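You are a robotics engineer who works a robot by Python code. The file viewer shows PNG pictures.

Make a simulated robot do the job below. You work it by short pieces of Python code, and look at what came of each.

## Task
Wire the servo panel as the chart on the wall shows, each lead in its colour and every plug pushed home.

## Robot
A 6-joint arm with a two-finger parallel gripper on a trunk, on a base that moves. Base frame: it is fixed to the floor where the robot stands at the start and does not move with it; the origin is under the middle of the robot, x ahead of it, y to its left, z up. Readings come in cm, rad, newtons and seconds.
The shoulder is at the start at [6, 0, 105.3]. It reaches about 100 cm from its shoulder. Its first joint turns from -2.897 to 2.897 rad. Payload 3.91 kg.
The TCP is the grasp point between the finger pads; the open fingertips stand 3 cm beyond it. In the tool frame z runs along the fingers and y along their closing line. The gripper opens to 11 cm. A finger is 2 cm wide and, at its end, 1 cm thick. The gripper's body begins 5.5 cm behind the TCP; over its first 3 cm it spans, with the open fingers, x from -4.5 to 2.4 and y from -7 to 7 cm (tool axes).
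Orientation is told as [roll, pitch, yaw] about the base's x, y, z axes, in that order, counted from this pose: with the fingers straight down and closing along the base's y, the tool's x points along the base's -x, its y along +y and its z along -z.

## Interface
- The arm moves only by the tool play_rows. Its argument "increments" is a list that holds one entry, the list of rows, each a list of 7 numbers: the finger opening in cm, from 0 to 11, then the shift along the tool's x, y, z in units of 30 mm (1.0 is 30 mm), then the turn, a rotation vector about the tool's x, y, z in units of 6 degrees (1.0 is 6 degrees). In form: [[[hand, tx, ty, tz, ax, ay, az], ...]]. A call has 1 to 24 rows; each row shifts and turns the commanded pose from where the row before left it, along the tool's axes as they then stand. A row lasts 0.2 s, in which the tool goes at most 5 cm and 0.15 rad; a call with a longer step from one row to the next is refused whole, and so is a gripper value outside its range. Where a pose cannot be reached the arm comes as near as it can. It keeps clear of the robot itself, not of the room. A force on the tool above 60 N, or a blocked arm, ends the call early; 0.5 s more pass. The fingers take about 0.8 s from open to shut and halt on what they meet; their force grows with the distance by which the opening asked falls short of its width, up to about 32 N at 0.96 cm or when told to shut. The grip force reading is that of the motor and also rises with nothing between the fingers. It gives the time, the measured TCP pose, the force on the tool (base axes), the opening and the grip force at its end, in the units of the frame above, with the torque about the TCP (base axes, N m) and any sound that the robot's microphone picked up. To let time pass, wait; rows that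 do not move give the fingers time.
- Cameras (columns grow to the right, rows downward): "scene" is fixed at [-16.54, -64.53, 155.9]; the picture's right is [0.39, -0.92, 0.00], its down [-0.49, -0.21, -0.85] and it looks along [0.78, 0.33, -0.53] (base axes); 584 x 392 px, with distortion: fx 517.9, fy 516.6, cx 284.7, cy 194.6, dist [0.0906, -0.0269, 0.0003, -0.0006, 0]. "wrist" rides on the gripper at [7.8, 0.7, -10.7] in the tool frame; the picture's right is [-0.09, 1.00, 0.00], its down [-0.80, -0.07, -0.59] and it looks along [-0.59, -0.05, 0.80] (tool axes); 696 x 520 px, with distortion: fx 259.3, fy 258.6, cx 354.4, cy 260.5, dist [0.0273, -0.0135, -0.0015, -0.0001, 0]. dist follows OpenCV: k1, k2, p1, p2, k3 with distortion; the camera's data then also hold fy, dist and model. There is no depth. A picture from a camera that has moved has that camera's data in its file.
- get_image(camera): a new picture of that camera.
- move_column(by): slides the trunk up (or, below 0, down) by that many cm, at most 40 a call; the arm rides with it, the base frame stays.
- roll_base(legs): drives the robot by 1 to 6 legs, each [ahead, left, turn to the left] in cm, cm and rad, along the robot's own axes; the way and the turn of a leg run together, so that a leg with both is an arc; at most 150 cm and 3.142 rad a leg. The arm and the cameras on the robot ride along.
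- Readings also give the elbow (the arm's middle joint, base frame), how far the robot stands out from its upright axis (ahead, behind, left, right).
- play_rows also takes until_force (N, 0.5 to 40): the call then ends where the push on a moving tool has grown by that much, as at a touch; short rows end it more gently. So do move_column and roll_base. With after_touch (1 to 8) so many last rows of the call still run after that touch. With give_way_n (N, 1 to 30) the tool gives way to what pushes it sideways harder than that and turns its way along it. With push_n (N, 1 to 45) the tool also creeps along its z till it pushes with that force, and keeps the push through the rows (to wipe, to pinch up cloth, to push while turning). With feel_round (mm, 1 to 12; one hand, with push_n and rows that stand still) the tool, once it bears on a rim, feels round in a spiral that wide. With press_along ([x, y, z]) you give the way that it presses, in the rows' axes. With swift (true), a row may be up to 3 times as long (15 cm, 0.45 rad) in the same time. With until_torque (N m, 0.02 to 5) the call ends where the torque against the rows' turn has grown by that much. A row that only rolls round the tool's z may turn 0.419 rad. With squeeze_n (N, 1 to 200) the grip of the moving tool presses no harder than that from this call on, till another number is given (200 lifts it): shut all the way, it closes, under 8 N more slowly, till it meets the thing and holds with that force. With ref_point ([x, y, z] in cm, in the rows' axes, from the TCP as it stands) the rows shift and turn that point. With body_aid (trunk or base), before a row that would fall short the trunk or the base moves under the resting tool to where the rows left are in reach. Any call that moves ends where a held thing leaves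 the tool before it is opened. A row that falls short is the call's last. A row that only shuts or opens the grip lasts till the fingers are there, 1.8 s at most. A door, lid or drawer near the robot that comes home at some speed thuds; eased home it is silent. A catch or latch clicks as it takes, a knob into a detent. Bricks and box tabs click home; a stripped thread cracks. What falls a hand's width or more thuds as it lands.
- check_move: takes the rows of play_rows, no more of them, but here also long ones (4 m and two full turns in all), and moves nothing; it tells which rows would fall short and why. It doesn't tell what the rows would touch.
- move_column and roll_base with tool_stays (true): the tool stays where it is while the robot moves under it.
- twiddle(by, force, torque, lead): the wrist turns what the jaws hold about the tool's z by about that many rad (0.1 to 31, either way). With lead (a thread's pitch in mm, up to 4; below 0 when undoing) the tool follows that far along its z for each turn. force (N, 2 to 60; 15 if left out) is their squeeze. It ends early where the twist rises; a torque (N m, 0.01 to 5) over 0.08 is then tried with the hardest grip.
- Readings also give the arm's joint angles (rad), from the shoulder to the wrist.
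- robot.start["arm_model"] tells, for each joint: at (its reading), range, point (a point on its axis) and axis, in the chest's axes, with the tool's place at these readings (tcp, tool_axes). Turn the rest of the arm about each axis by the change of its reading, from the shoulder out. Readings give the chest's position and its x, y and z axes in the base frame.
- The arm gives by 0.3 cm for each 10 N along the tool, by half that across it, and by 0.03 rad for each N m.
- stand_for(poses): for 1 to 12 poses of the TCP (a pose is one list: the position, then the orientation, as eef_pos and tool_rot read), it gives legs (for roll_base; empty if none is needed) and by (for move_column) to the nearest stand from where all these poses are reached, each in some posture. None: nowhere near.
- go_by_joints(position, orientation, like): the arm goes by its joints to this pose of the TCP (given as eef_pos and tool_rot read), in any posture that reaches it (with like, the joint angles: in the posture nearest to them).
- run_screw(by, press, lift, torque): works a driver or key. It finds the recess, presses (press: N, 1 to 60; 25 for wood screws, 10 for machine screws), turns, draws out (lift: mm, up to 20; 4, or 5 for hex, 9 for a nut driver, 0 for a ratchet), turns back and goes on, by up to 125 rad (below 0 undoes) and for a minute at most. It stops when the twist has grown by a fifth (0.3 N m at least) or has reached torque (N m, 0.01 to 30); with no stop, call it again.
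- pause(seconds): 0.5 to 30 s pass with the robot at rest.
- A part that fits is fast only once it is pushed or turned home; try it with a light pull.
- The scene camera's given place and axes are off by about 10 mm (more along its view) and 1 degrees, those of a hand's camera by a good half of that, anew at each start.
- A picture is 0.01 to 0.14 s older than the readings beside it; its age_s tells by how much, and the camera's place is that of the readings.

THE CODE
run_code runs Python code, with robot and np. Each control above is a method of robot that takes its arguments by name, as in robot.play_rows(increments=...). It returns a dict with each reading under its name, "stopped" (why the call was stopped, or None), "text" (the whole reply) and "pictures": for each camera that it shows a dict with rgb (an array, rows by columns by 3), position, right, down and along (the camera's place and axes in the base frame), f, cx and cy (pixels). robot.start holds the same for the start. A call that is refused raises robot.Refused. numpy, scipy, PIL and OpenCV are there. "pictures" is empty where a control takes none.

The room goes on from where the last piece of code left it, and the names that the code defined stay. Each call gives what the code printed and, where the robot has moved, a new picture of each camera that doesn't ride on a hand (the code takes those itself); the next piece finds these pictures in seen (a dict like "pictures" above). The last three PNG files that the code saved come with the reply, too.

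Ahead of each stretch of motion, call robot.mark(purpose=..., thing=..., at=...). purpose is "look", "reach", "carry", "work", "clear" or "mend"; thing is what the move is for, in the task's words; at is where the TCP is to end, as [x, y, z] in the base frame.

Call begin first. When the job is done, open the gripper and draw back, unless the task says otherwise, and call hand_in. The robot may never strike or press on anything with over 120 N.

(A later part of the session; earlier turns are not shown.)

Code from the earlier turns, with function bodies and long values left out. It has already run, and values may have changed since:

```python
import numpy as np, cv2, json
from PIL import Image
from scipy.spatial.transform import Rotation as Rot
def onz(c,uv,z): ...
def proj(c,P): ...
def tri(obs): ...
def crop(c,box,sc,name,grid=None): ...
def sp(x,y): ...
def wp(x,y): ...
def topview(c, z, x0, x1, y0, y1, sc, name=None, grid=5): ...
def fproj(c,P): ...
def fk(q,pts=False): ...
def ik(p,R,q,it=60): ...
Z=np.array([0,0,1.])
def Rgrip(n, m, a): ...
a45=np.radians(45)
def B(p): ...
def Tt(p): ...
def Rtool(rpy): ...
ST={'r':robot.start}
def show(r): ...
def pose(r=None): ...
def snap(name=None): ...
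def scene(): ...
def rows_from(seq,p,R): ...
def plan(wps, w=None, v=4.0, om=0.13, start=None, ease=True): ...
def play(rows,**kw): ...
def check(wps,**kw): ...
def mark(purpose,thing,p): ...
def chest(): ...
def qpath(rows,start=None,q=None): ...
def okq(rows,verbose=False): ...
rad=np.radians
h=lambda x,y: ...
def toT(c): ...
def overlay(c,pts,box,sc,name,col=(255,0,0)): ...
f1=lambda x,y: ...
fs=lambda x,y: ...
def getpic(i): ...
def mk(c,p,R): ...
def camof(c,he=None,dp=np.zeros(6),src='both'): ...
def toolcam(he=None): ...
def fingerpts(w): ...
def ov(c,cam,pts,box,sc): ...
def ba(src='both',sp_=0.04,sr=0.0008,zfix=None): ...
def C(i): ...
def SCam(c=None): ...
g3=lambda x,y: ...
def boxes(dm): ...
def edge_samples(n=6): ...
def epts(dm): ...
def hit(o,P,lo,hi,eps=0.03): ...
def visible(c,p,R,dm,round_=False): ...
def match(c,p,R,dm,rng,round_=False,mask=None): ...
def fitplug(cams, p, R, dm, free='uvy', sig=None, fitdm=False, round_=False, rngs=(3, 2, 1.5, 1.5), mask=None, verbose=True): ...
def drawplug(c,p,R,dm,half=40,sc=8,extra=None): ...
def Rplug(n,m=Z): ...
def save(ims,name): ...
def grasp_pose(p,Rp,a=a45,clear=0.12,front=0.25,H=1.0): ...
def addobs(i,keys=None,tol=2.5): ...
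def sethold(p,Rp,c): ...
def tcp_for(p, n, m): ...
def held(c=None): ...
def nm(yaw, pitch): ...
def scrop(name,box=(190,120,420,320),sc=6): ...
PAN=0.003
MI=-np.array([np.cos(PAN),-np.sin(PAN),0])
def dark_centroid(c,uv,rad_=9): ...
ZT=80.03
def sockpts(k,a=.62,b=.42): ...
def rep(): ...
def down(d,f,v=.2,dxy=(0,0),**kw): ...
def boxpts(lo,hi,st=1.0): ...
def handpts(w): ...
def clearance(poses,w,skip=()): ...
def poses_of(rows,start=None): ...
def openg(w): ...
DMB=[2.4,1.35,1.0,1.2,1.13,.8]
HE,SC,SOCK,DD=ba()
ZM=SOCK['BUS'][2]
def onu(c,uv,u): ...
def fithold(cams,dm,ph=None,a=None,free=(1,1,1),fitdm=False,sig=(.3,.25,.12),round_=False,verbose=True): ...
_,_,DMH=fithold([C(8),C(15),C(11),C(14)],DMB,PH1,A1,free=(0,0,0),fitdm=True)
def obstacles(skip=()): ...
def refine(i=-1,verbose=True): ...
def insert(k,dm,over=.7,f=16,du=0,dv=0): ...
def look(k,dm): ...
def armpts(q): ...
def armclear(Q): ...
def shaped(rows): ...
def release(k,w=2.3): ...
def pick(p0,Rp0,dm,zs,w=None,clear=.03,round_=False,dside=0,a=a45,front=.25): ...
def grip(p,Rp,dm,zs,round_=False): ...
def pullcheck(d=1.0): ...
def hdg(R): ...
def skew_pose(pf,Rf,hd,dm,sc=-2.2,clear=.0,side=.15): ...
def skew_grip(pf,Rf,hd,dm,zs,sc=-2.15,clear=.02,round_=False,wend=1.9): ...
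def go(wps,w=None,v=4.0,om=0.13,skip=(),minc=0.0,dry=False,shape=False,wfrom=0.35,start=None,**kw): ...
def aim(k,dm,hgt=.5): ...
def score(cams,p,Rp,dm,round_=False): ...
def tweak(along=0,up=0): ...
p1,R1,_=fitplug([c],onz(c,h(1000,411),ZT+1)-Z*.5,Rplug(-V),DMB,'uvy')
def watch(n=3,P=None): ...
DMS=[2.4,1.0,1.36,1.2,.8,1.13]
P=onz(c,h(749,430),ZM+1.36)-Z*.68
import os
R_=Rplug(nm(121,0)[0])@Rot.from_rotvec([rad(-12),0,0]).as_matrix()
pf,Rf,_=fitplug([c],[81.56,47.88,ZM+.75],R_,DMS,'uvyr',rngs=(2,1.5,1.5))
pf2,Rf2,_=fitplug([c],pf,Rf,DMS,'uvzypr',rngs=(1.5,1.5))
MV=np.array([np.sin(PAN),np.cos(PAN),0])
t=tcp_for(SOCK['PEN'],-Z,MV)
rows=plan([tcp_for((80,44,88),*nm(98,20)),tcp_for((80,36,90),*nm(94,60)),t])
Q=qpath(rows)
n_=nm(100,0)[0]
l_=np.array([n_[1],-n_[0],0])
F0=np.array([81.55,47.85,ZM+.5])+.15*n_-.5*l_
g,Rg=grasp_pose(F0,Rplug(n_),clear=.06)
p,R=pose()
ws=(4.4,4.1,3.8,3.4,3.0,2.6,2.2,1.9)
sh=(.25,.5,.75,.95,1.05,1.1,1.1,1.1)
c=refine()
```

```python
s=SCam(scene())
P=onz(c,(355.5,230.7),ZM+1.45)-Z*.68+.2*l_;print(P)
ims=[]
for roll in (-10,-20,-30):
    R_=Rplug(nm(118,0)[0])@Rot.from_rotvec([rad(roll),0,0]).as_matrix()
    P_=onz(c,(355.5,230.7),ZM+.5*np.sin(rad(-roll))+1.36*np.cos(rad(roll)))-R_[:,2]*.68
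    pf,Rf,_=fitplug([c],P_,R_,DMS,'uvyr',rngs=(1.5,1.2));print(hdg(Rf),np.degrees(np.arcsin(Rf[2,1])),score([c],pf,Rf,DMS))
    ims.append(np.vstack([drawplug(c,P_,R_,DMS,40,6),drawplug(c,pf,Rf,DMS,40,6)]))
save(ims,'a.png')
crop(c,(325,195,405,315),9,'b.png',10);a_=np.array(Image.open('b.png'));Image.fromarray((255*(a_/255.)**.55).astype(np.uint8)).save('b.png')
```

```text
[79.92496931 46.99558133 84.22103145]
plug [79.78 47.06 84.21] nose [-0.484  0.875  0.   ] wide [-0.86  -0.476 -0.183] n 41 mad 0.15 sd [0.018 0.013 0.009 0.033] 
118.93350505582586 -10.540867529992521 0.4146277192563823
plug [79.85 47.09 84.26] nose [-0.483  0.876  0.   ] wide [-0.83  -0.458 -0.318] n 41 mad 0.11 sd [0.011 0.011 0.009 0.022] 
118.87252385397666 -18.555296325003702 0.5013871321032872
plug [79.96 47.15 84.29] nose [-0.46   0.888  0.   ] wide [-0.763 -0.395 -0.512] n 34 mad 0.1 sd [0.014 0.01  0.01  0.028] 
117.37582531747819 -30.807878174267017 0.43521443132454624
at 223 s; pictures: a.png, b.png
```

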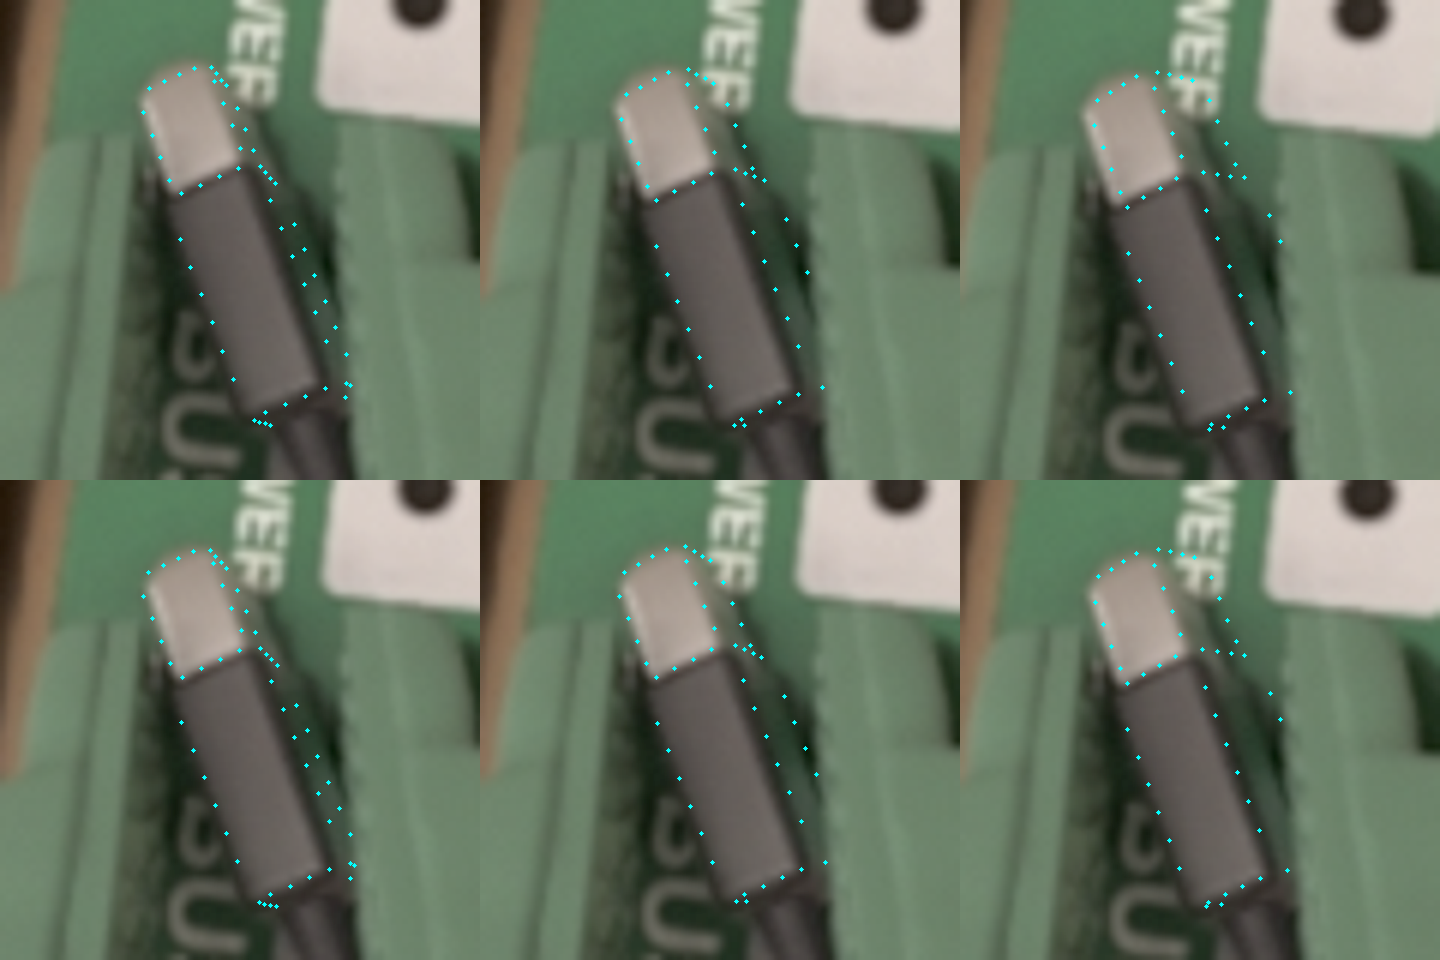

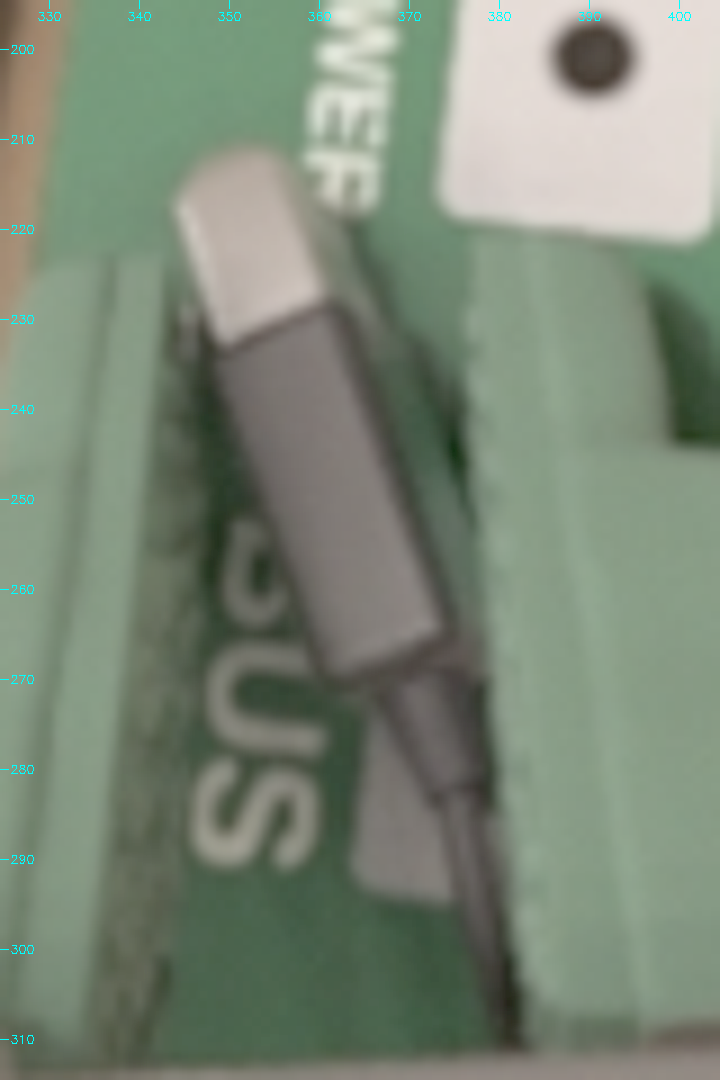

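```python
pf=np.array([79.83,47.08,84.24]);Rf=Rplug(nm(117.5,0)[0])@Rot.from_rotvec([rad(-13),0,0]).as_matrix()
g,Rg=grasp_pose(pf,Rf,clear=.42,H=1.36,front=.3)
mark('mend','free plug of the fourth black lead',g)
go([(g,Rg)],w=2.2,v=.6,om=.07,start=(c['tp2'],c['tR2']),until_force=3,minc=-.1,wfrom=0)
snap();c=refine()
p_,R_,_=fitplug([c],pf,Rf,DMS,'uvy');print(c['tR2'].T@(p_-c['tp2']))
crop(c,(320,180,410,270),8,'t.png',10)
save([drawplug(c,p_,R_,DMS,45,8),(255*(np.array(Image.open('t.png'))/255.)**.6).astype(np.uint8)],'a.png');os.remove('t.png')
```

```text
rows 7 min elbow 0.44 wrist 1.75 1.85 clear [(-0.07, 6, ('finger', 'drv')), (1.24, 6, ('forearm', 'wall')), (1.47, 6, ('forearm', 'switch'))]
t 224.5 stop: None | tcp [80.66 44.12 86.63] F [ 0.1 -0.3 -0.3] M [0.01 0.02 0.  ] w 2.16 gf 0.0 q [0.117, 1.129, 0.0, 0.447, 0.766, 1.848, 0.976]
   > joints allow a turn about the tool's z of: [1.92, -3.84]
refine 7 [-0.011  0.012 -0.008] mad 0.26
plug [79.73 47.23 84.24] nose [-0.465  0.885  0.   ] wide [-0.863 -0.453 -0.225] n 37 mad 0.23 sd [0.014 0.015 0.01 ] 
[0.52886018 0.07134928 4.03934157]
at 225 s; pictures: scene, a.png
```

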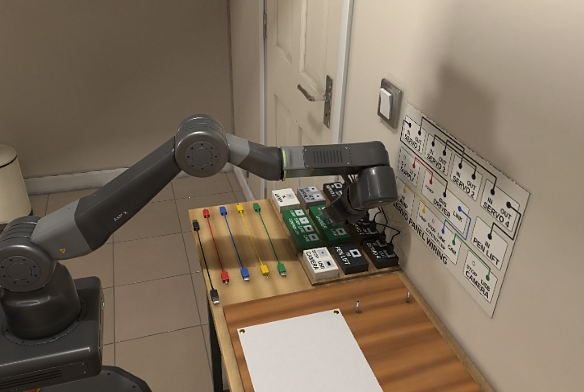

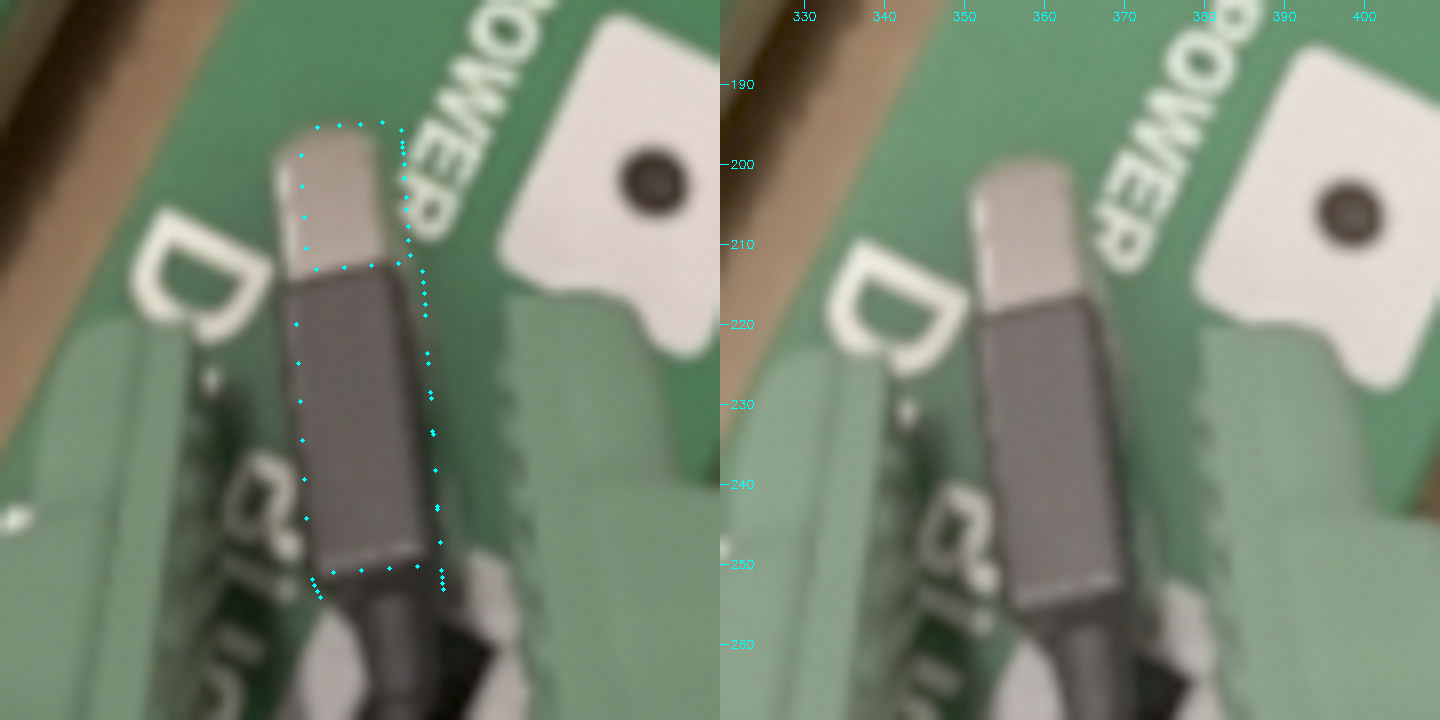

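```python
play([[0,0,0,0,0,0,0]])
snap();c=refine()
w_=ST['r']['gripper_width']
DMS=[2.37,.96,1.36,1.27,.8,1.14]
ST['ph']=np.array([.53,0,3.95]);ST['a']=a45
ph,a,_=fithold([c],DMS,sig=(.2,.1,.05))
hp,hR=held(c);a0=drawplug(c,hp,hR,DMS,35,10)
ST['ph']=np.array([ph[0],0,ph[2]]);ST['a']=a;hp,hR=held(c)
save([a0,drawplug(c,hp,hR,DMS,35,10)],'a.png');print(hp,hR[:,0])
```

```text
t 225.3 stop: None | tcp [80.65 44.12 86.66] F [ 0.2  0.7 -0.8] M [-0.01  0.03 -0.01] w 0.97 gf 32.0 q [0.117, 1.129, 0.0, 0.447, 0.766, 1.848, 0.977]
   > mean force: [-0.02, -0.25, 0.13]
   > joints allow a turn about the tool's z of: [1.92, -3.84]
refine 7 [-0.025  0.006  0.013] mad 0.16
hold fit: along,up,pitch,side [-0.102 -0.088 -0.025  0.001] sd [0.051 0.112 0.033 0.006] mad 0.18 n 50 
[79.72242466 47.04936438 84.24661272] [-0.45542062  0.88995209 -0.02402795]
at 225 s; pictures: scene, a.png
```

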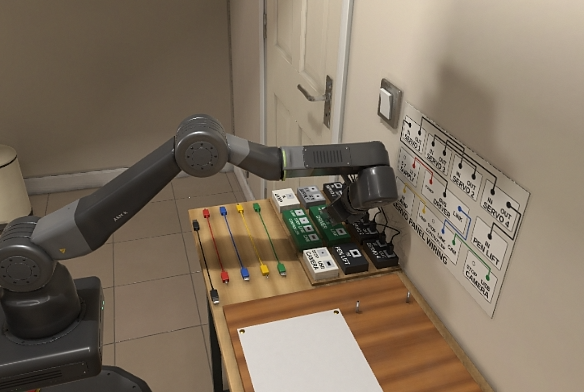

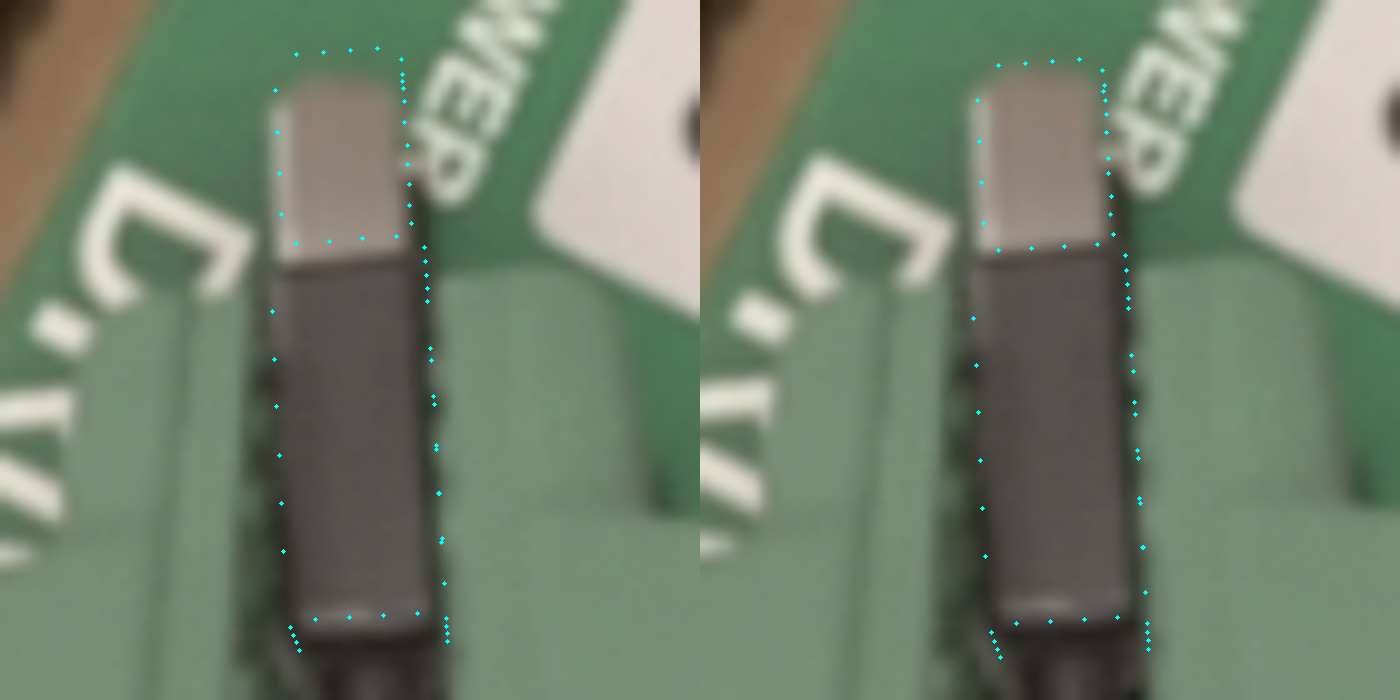

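```python
n=C(-1)['tR2'].T@nm(117.2,0)[0];ST['a']=np.arctan2(n[0],n[2]);print(np.degrees(ST['a']))
k='PEN'
mark('carry','black plug to PEN LIFT IN',tcp_for(SOCK[k]+[0,0,1.7],-Z,MV)[0])
wps=[tcp_for((78.6,45.5,87),*nm(102,8)),tcp_for((79,39.5,89.5),*nm(93,50)),tcp_for(SOCK[k]+[-.6,3.5,4.6],*nm(90,82)),tcp_for(SOCK[k]+[0,1.0,3.4],-Z,MV)]
go(wps,v=2.5,minc=0.2)
c=snap('a.png');s=scrop('b.png',(290,170,430,300),7)
ph,a,_=fithold([C(-1)],DMS,sig=(.2,.1,.04))
```

```text
44.921042036434855
rows 16 min elbow 0.47 wrist 1.48 1.83 clear [(0.71, 0, ('finger', 'drv')), (1.33, 0, ('forearm', 'switch'))]
t 228.9 stop: None | tcp [81.83 34.36 89.83] F [ 0.2 -0.2  0.2] M [-0.    0.01  0.03] w 0.96 gf 32.1 q [-0.152, 1.021, 0.0, 0.819, -0.782, 1.473, 1.862]
   > joints allow a turn about the tool's z of: [1.047, -4.712]
hold fit: along,up,pitch,side [ 0.047 -0.151 -0.003 -0.023] sd [0.059 0.142 0.033 0.005] mad 0.18 n 53
at 229 s; pictures: scene, a.png, b.png
```

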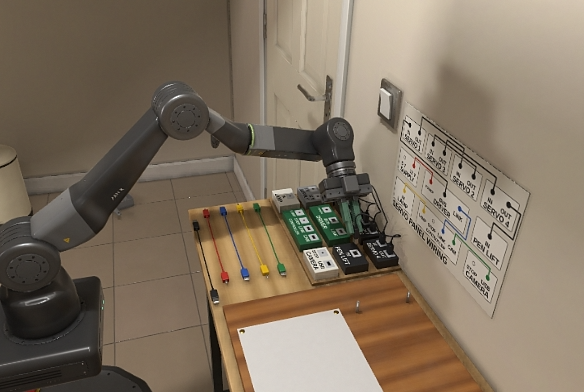

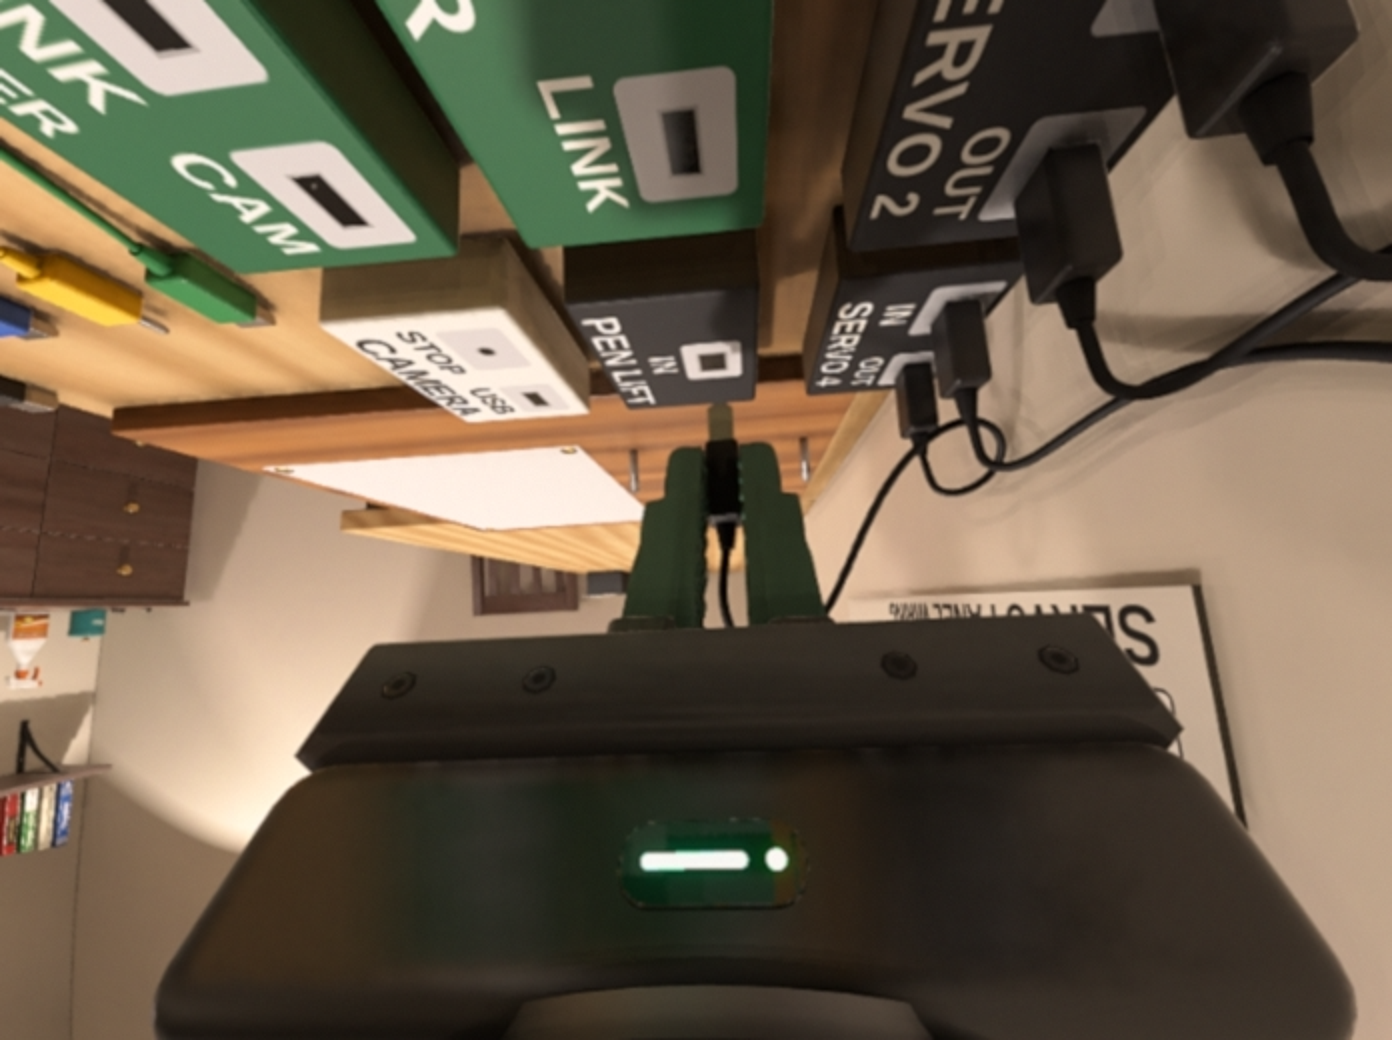

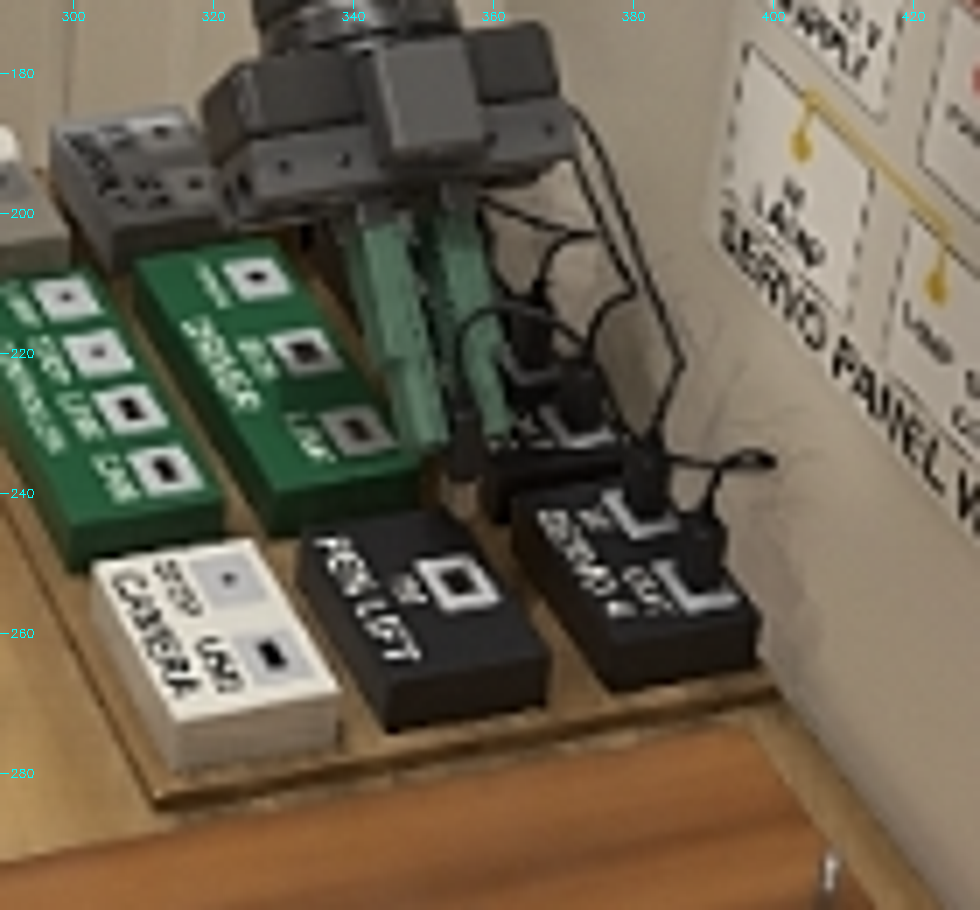

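```python
def aim(k,dm,hgt=.5,m=None):
    c=refine()
    go([tcp_for(SOCK[k]+[0,0,dm[3]+hgt],-Z,MI if m is None else m)],v=1.5,minc=0.3,start=(c['tp2'],c['tR2']))
    snap()
tweak(0,-.03)
aim(k,DMS,m=MV)
r=insert(k,DMS);look(k,DMS)
```

```text
refine 5 [-0.112 -0.023  0.023] mad 0.43
rows 3 min elbow 0.82 wrist 1.44 1.47 clear []
t 230.0 stop: None | tcp [81.42 33.51 88.25] F [ 0.8 -0.1  0. ] M [-0.01  0.02 -0.03] w 0.96 gf 32.5 q [-0.138, 1.023, 0.0, 0.862, -0.787, 1.429, 1.885]
   > joints allow a turn about the tool's z of: [1.047, -4.887]
refine 4 [-0.057 -0.013 -0.022] mad 0.34
error [-0.21 -0.01  1.76]
t 233.4 stop: stopped in row 13: the force on the tool changed by as much as was asked; the commanded pose now lies on the row's line, as far along as the tool got | tcp [81.61 33.48 86.54] F [ 0.9 -0.5  2.1] M [-0.06 -0.01  0.02] w 0.96 gf 32.5 q [-0.136, 1.044, 0.0, 0.874, -0.792, 1.405, 1.906]
   > joints allow a turn about the tool's z of: [1.047, -4.887]
   > heard: snap
   > stopped in row 13: the force on the tool changed by as much as was asked; the commanded pose now lies on the row's line, as far along as the tool got
   plug face [81.62 30.94 83.47] above socket 0.02 nose [ 0.004 -0.001 -1.   ]
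at 233 s; pictures: scene, c.png
```

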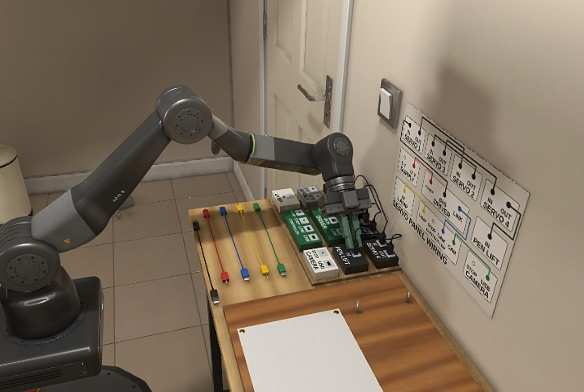

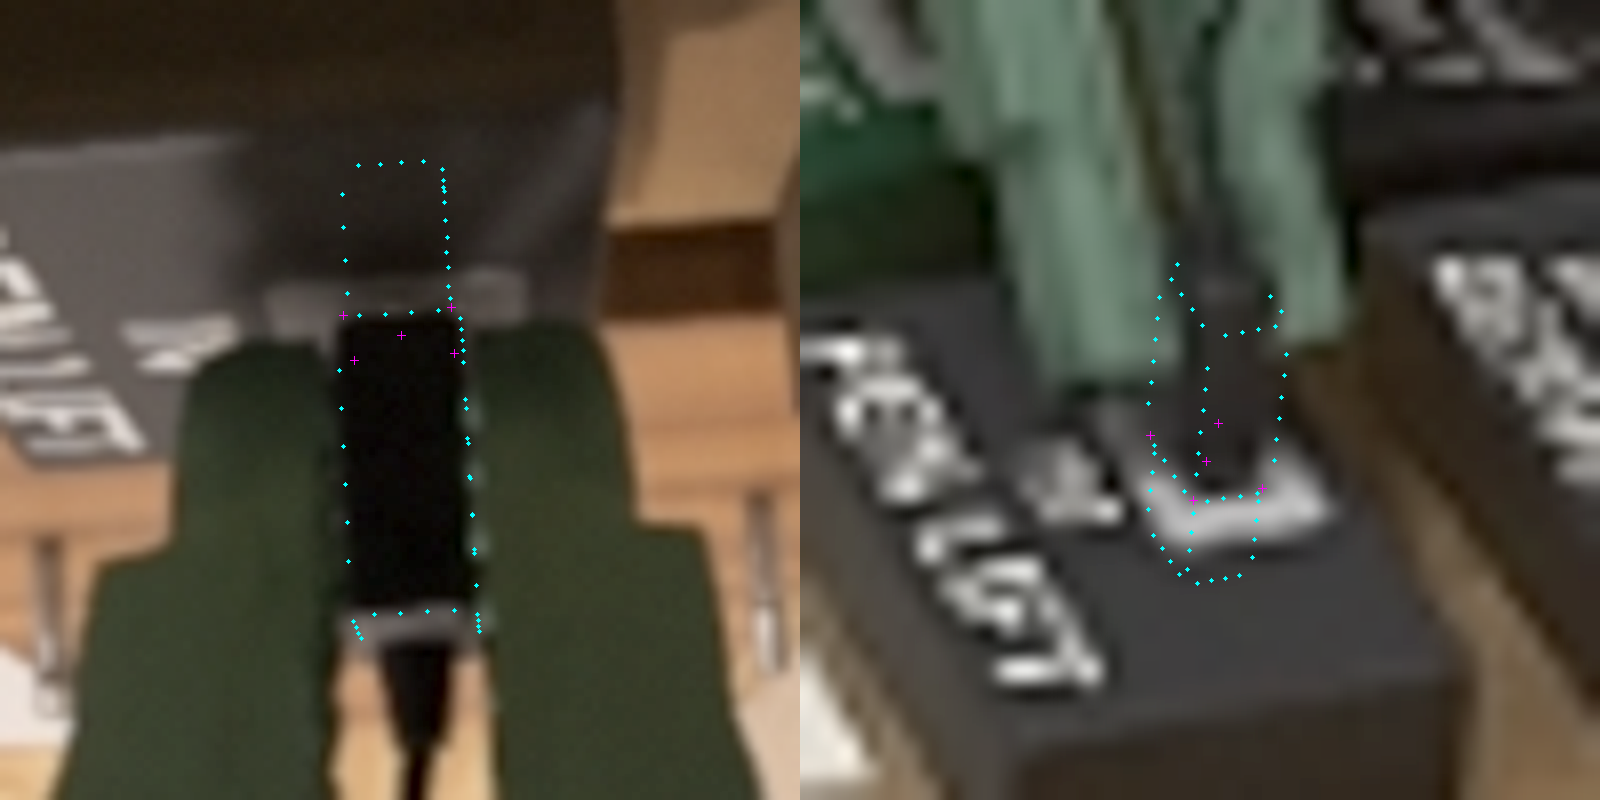

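```python
r=pullcheck(.35);release(k,w=2.0)
p,R=pose()
g,Rg=grasp_pose(p1,R1,clear=0.03)
mark('reach','fifth black lead',g)
go([(p-4.5*R[:,2],R),((70,36,93),Rgrip(*nm(-90,10),a45)@Rot.from_rotvec([0,0,rad(95)]).as_matrix()),(g+[0,.6,3.2],Rg)],w=2.1,minc=.5,skip=[k],dry=True)
rows=go([(p-4.5*R[:,2],R),((68,35,93),Rgrip(*nm(180,60),a45)),(g+[0,.6,3.2],Rg)],w=2.1,minc=.5,skip=[k],dry=True)
print(qpath(rows).round(2))
```

```text
t 234.2 stop: None | tcp [81.65 33.46 86.56] F [-0.1 -0.2 -5.5] M [ 0.11 -0.03  0.04] w 0.96 gf 32.1 q [-0.136, 1.045, 0.0, 0.864, -0.782, 1.415, 1.895]
   > mean force: [-0.36, -0.69, -5.67]
   > joints allow a turn about the tool's z of: [1.047, -4.887]
   plug face [81.63 30.94 83.48] above socket 0.03 nose [-0.003  0.005 -1.   ]
t 235.8 stop: None | tcp [81.55 33.44 86.63] F [-0.2  0.2 -0.3] M [-0.01  0.03 -0.01] w 1.96 gf 0.1 q [-0.136, 1.047, 0.0, 0.86, -0.78, 1.417, 1.894]
   > mean force: [-0.53, -0.36, -0.39]
   > joints allow a turn about the tool's z of: [1.047, -4.887]
rows 27 min elbow 0.8 wrist 1.03 1.5 clear []
rows 29 min elbow 0.82 wrist 0.95 1.47 clear []
[[-0.16  1.04  0.83 -0.77  1.47  1.88  0.  ]
 [-0.18  1.01  0.82 -0.76  1.47  1.83  0.  ]
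 [-0.18  0.96  0.89 -0.74  1.39  1.73  0.  ]
 [-0.17  0.91  0.96 -0.72  1.31  1.62  0.  ]
 [-0.16  0.86  1.02 -0.69  1.23  1.5   0.  ]
 [-0.15  0.81  1.09 -0.65  1.16  1.38  0.  ]
 [-0.14  0.76  1.15 -0.6   1.09  1.24  0.  ]
 [-0.12  0.71  1.2  -0.54  1.03  1.09  0.  ]
 [-0.1   0.66  1.25 -0.47  0.99  0.92  0.  ]
 [-0.08  0.62  1.28 -0.38  0.96  0.75  0.  ]
 [-0.06  0.59  1.31 -0.29  0.95  0.56  0.  ]
 [-0.03  0.56  1.33 -0.19  0.95  0.36  0.  ]
 [-0.    0.54  1.33 -0.09  0.98  0.17  0.  ]
 [ 0.03  0.52  1.33 -0.    1.02 -0.01  0.  ]
 [ 0.03  0.51  1.34 -0.02  1.07 -0.12  0.  ]
 [ 0.02  0.51  1.35 -0.06  1.11 -0.2   0.  ]
 [ 0.    0.5   1.38 -0.12  1.14 -0.28  0.  ]
 [-0.01  0.49  1.4  -0.17  1.17 -0.35  0.  ]
 [-0.02  0.49  1.44 -0.23  1.18 -0.42  0.  ]
 [-0.04  0.48  1.48 -0.28  1.19 -0.49  0.  ]
 [-0.06  0.47  1.53 -0.35  1.19 -0.55  0.  ]
 [-0.08  0.46  1.59 -0.41  1.18 -0.61  0.  ]
 [-0.09  0.45  1.65 -0.48  1.17 -0.66  0.  ]
 [-0.11  0.44  1.72 -0.56  1.15 -0.7   0.  ]
 [-0.12  0.43  1.79 -0.63  1.13 -0.73  0.  ]
 [-0.14  0.43  1.87 -0.72  1.1  -0.76  0.  ]
 [-0.15  0.42  1.95 -0.81  1.07 -0.77  0.  ]
 [-0.16  0.42  2.03 -0.91  1.04 -0.78  0.  ]
 [-0.16  0.42  2.07 -0.96  1.03 -0.77  0.  ]]
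at 236 s; pictures: scene
```

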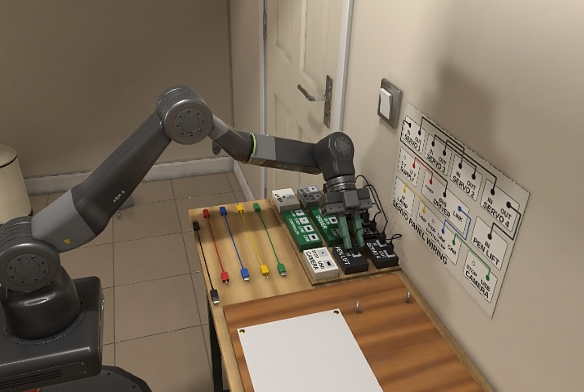

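```python
wps=[(p-4.5*R[:,2],R),((68,35,92.5),Rgrip(*nm(-90,5),a45)@Rot.from_rotvec([0,0,rad(92)]).as_matrix()),(g+[0,.6,3.2],Rg)]
rows=go(wps,w=2.1,om=.145,minc=.5,skip=[k],dry=True);print(qpath(rows)[::4].round(2))
go(wps,w=2.1,om=.145,minc=.5,skip=[k])
c=snap('a.png')
p,Rp=pick(p1,R1,DMB,ZT,clear=0.03)
```

```text
rows 25 min elbow 0.8 wrist 1.03 1.5 clear []
[[-0.16  1.04  0.83 -0.77  1.46  1.88  0.  ]
 [-0.18  0.95  0.9  -0.75  1.47  1.42  0.  ]
 [-0.18  0.8   1.14 -0.73  1.39  0.92  0.  ]
 [-0.18  0.67  1.36 -0.72  1.33  0.42  0.  ]
 [-0.18  0.56  1.58 -0.76  1.26 -0.04  0.  ]
 [-0.18  0.48  1.83 -0.85  1.15 -0.46  0.  ]
 [-0.16  0.42  2.07 -0.96  1.03 -0.77  0.  ]]
rows 25 min elbow 0.8 wrist 1.03 1.5 clear []
t 241.8 stop: None | tcp [48.85 31.42 86.03] F [ 0.2  0.9 -0.2] M [ 0.02 -0.01 -0.01] w 2.06 gf 0.0 q [-0.169, 0.426, 0.0, 2.07, -0.967, 1.03, -0.766]
   > joints allow a turn about the tool's z of: [3.665, -2.094]
plug [48.72 27.55 80.53] nose [ 0.013 -1.     0.   ] wide [1.    0.013 0.   ] n 44 mad 0.24 sd [0.01  0.014 0.006] 
t 243.5 stop: None | tcp [48.68 30.38 82.98] F [ 0.1 -1.4  0.3] M [-0.02 -0.01  0.02] w 2.06 gf 0.1 q [-0.133, 0.501, 0.0, 2.096, -1.026, 0.97, -0.67]
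   > joints allow a turn about the tool's z of: [3.665, -2.269]
plug [48.68 27.5  80.53] nose [ 0.001 -1.     0.   ] wide [1.    0.001 0.   ] n 53 mad 0.04 sd [0.006 0.01  0.005] 
in tool [ 0.29 -0.03  3.8 ]
at 244 s; pictures: scene, a.png, c.png
```

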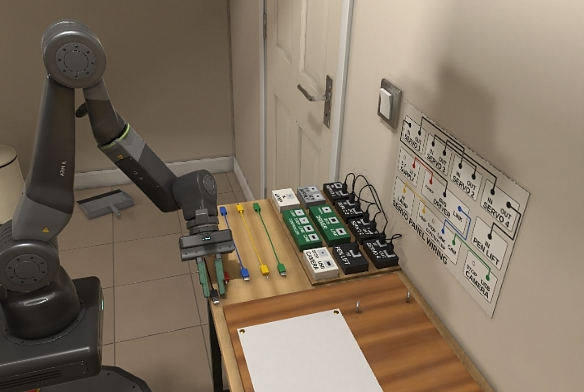

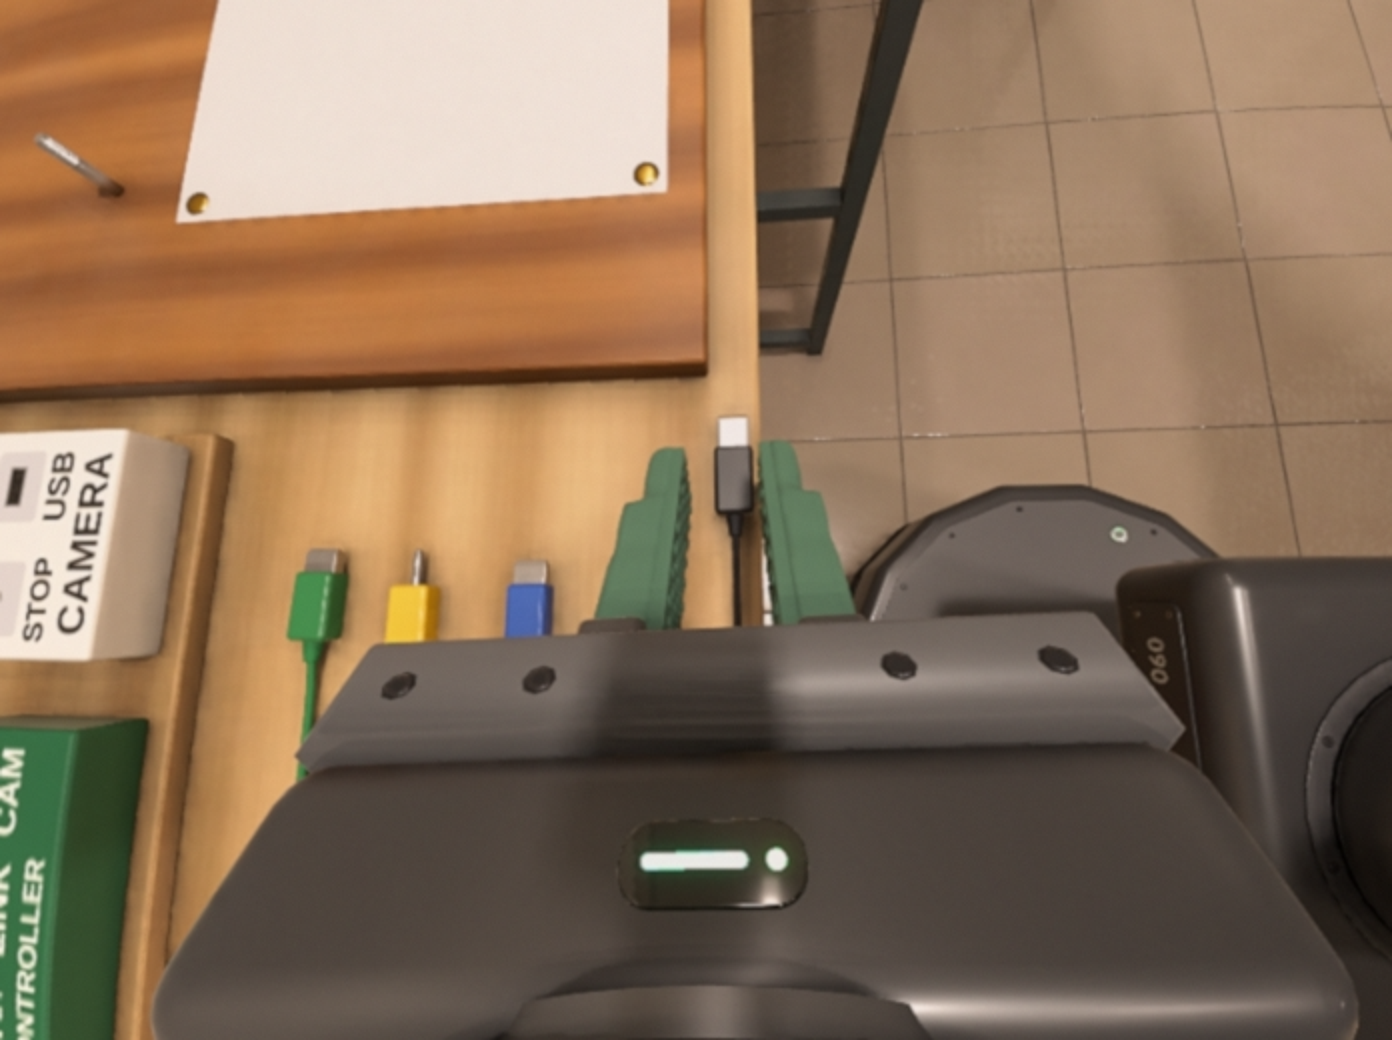

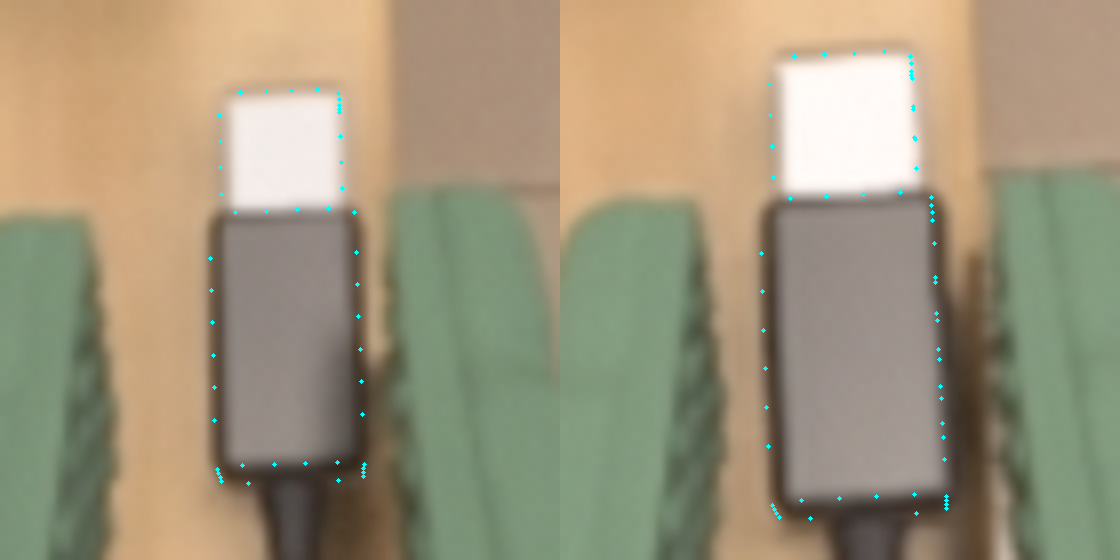

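```python
pp,R=pose()
play(rows_from([(pp+[0,.22,-.04],R,ST['w'])],pp,R))
grip(p,Rp,DMB,ZT)
end=tcp_for((79.3,56.7,104.7),*nm(-98,70))
mark('carry','fifth black lead',end[0])
u_=48.9
wps=[tcp_for((u_,29,85.5),*nm(-90,8)),tcp_for((u_,34.5,92.5),*nm(-90,30)),tcp_for((u_,43.5,97.5),*nm(-90,52)),tcp_for((u_,51.7,99.6),*nm(-91,68)),tcp_for((u_,53,101.5),*nm(-92,70))]
go(wps,v=2.6,om=.12,minc=.5)
go([tcp_for((55,53.8,105),*nm(-93,70)),end],v=1.8,om=.1,shape=True,minc=1)
c,s=watch()
```

```text
t 244.0 stop: None | tcp [48.61 30.7  83.  ] F [0.2 0.1 0.7] M [-0.01 -0.01  0.03] w 2.06 gf 0.0 q [-0.141, 0.499, 0.0, 2.096, -1.021, 0.976, -0.668]
   > joints allow a turn about the tool's z of: [3.665, -2.269]
t 244.6 stop: None | tcp [48.68 30.69 82.95] F [0.1 0.9 0.6] M [0.01 0.01 0.03] w 1.38 gf 31.8 q [-0.141, 0.501, 0.0, 2.094, -1.019, 0.976, -0.67]
   > mean force: [-0.28, -0.05, -0.08]
   > joints allow a turn about the tool's z of: [3.665, -2.269]
plug [48.69 27.52 80.53] nose [ 0.01 -1.    0.  ] wide [1.   0.01 0.  ] n 44 mad 0.18 sd [0.008 0.011] 
hold [ 0.47 -0.02  3.99] 44.8
rows 14 min elbow 1.46 wrist 0.99 1.51 clear [(1.34, 0, ('finger', 'table'))]
t 247.9 stop: None | tcp [ 48.5   51.98 105.5 ] F [ 0.  -0.3 -0.4] M [ 0.    0.   -0.03] w 1.37 gf 31.6 q [-0.161, 0.084, 0.0, 1.466, 0.428, 1.513, -1.4]
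   > joints allow a turn about the tool's z of: [4.363, -1.571]
rows 22 min elbow 0.33 wrist 1.51 1.82 clear []
t 253.2 stop: None | tcp [ 79.35  55.42 108.36] F [-0.5 -0.5  0.6] M [-0.01 -0.02  0.  ] w 1.37 gf 32.1 q [-0.147, 0.838, 0.0, 0.337, 0.429, 1.817, -1.161]
   > joints allow a turn about the tool's z of: [4.014, -1.745]
expected face [80.5 60.7 85.3]
at 254 s; pictures: scene, b.png, a.png
```

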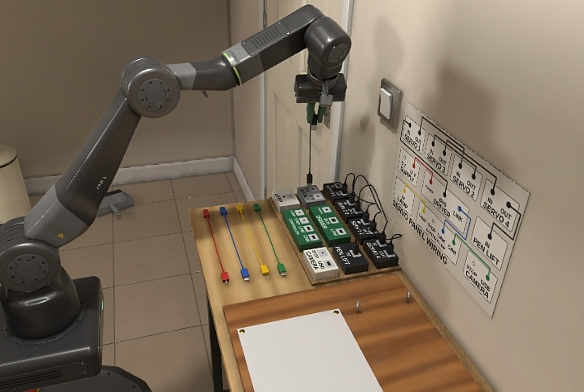

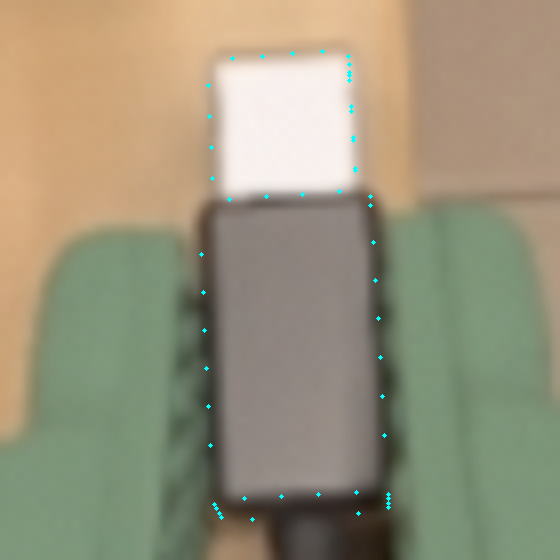

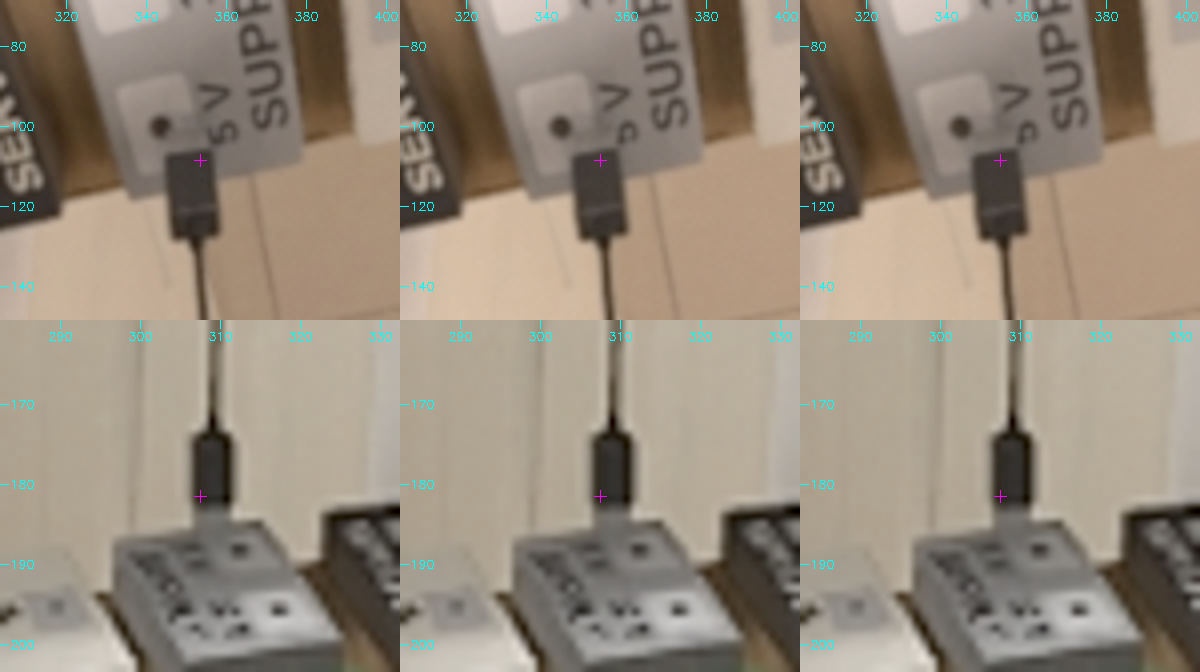

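```python
k='BUS'
mark('carry','black plug to DRIVER BUS',tcp_for(SOCK[k]+[0,0,1.7],-Z,MI)[0])
wps=[tcp_for((78.9,56.8,103.4),*nm(-98,70)),tcp_for((79.1,51.6,100.8),*nm(-100,70)),tcp_for((79.4,46.4,96.2),*nm(-110,72)),tcp_for((80,44.3,91),*nm(-140,80)),tcp_for(SOCK[k]+[-.5,0,3.4],-Z,MI)]
rows=go(wps,v=1.7,om=.11,minc=.5,dry=True);print(qpath(rows)[-8:].round(2))
print(qpath(plan([tcp_for(SOCK[k],-Z,MI)]))[-1].round(2))
```

```text
rows 21 min elbow 0.39 wrist 0.27 1.78 clear []
[[ 0.03  0.66  1.06  0.47  0.99 -0.91  0.  ]
 [ 0.01  0.64  1.13  0.45  0.87 -0.82  0.  ]
 [-0.01  0.63  1.19  0.41  0.75 -0.71  0.  ]
 [-0.03  0.62  1.25  0.35  0.64 -0.57  0.  ]
 [-0.06  0.62  1.31  0.26  0.52 -0.4   0.  ]
 [-0.1   0.62  1.37  0.1   0.41 -0.15  0.  ]
 [-0.13  0.63  1.44 -0.17  0.31  0.2   0.  ]
 [-0.15  0.63  1.48 -0.36  0.27  0.44  0.  ]]
[-0.14  0.69  1.52 -0.52  0.18  0.6   0.  ]
at 254 s; pictures: none, as the robot has not moved
```

```python
wps=[tcp_for((78.9,56.8,103.4),*nm(-98,70)),tcp_for((79.1,51.6,100.8),*nm(-100,70)),tcp_for((79.4,46.2,96.4),*nm(-108,72)),tcp_for((80,44.3,94),*nm(-140,80)),tcp_for(SOCK[k]+[-.5,0,9.6],-Z,MI)]
go(wps,v=1.7,om=.11,minc=.5)
r=robot.move_column(by=-6.2);ST['r']=r;show(r)
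c=snap('a.png');s=scrop('b.png',(260,150,420,280),7)
ph,a,_=fithold([C(-1)],DMH,sig=(.2,.1,.03))
```

```text
rows 22 min elbow 0.39 wrist 0.44 1.78 clear []
t 258.8 stop: None | tcp [78.67 44.36 96.14] F [ 0.3 -0.8 -0.4] M [-0.01 -0.03 -0.03] w 1.37 gf 32.4 q [-0.147, 0.557, 0.0, 1.372, -0.218, 0.45, 0.286]
   > joints allow a turn about the tool's z of: [2.618, -3.316]
t 260.5 stop: None | tcp [78.66 44.5  90.15] F [-0.1  0.5 -0.8] M [-0.03 -0.03  0.01] w 1.37 gf 31.8 q [-0.147, 0.557, 0.0, 1.37, -0.215, 0.45, 0.283]
hold fit: along,up,pitch,side [ 0.029  0.044  0.007 -0.01 ] sd [0.029 0.08  0.023 0.007] mad 0.19 n 41
at 261 s; pictures: scene, a.png, b.png
```

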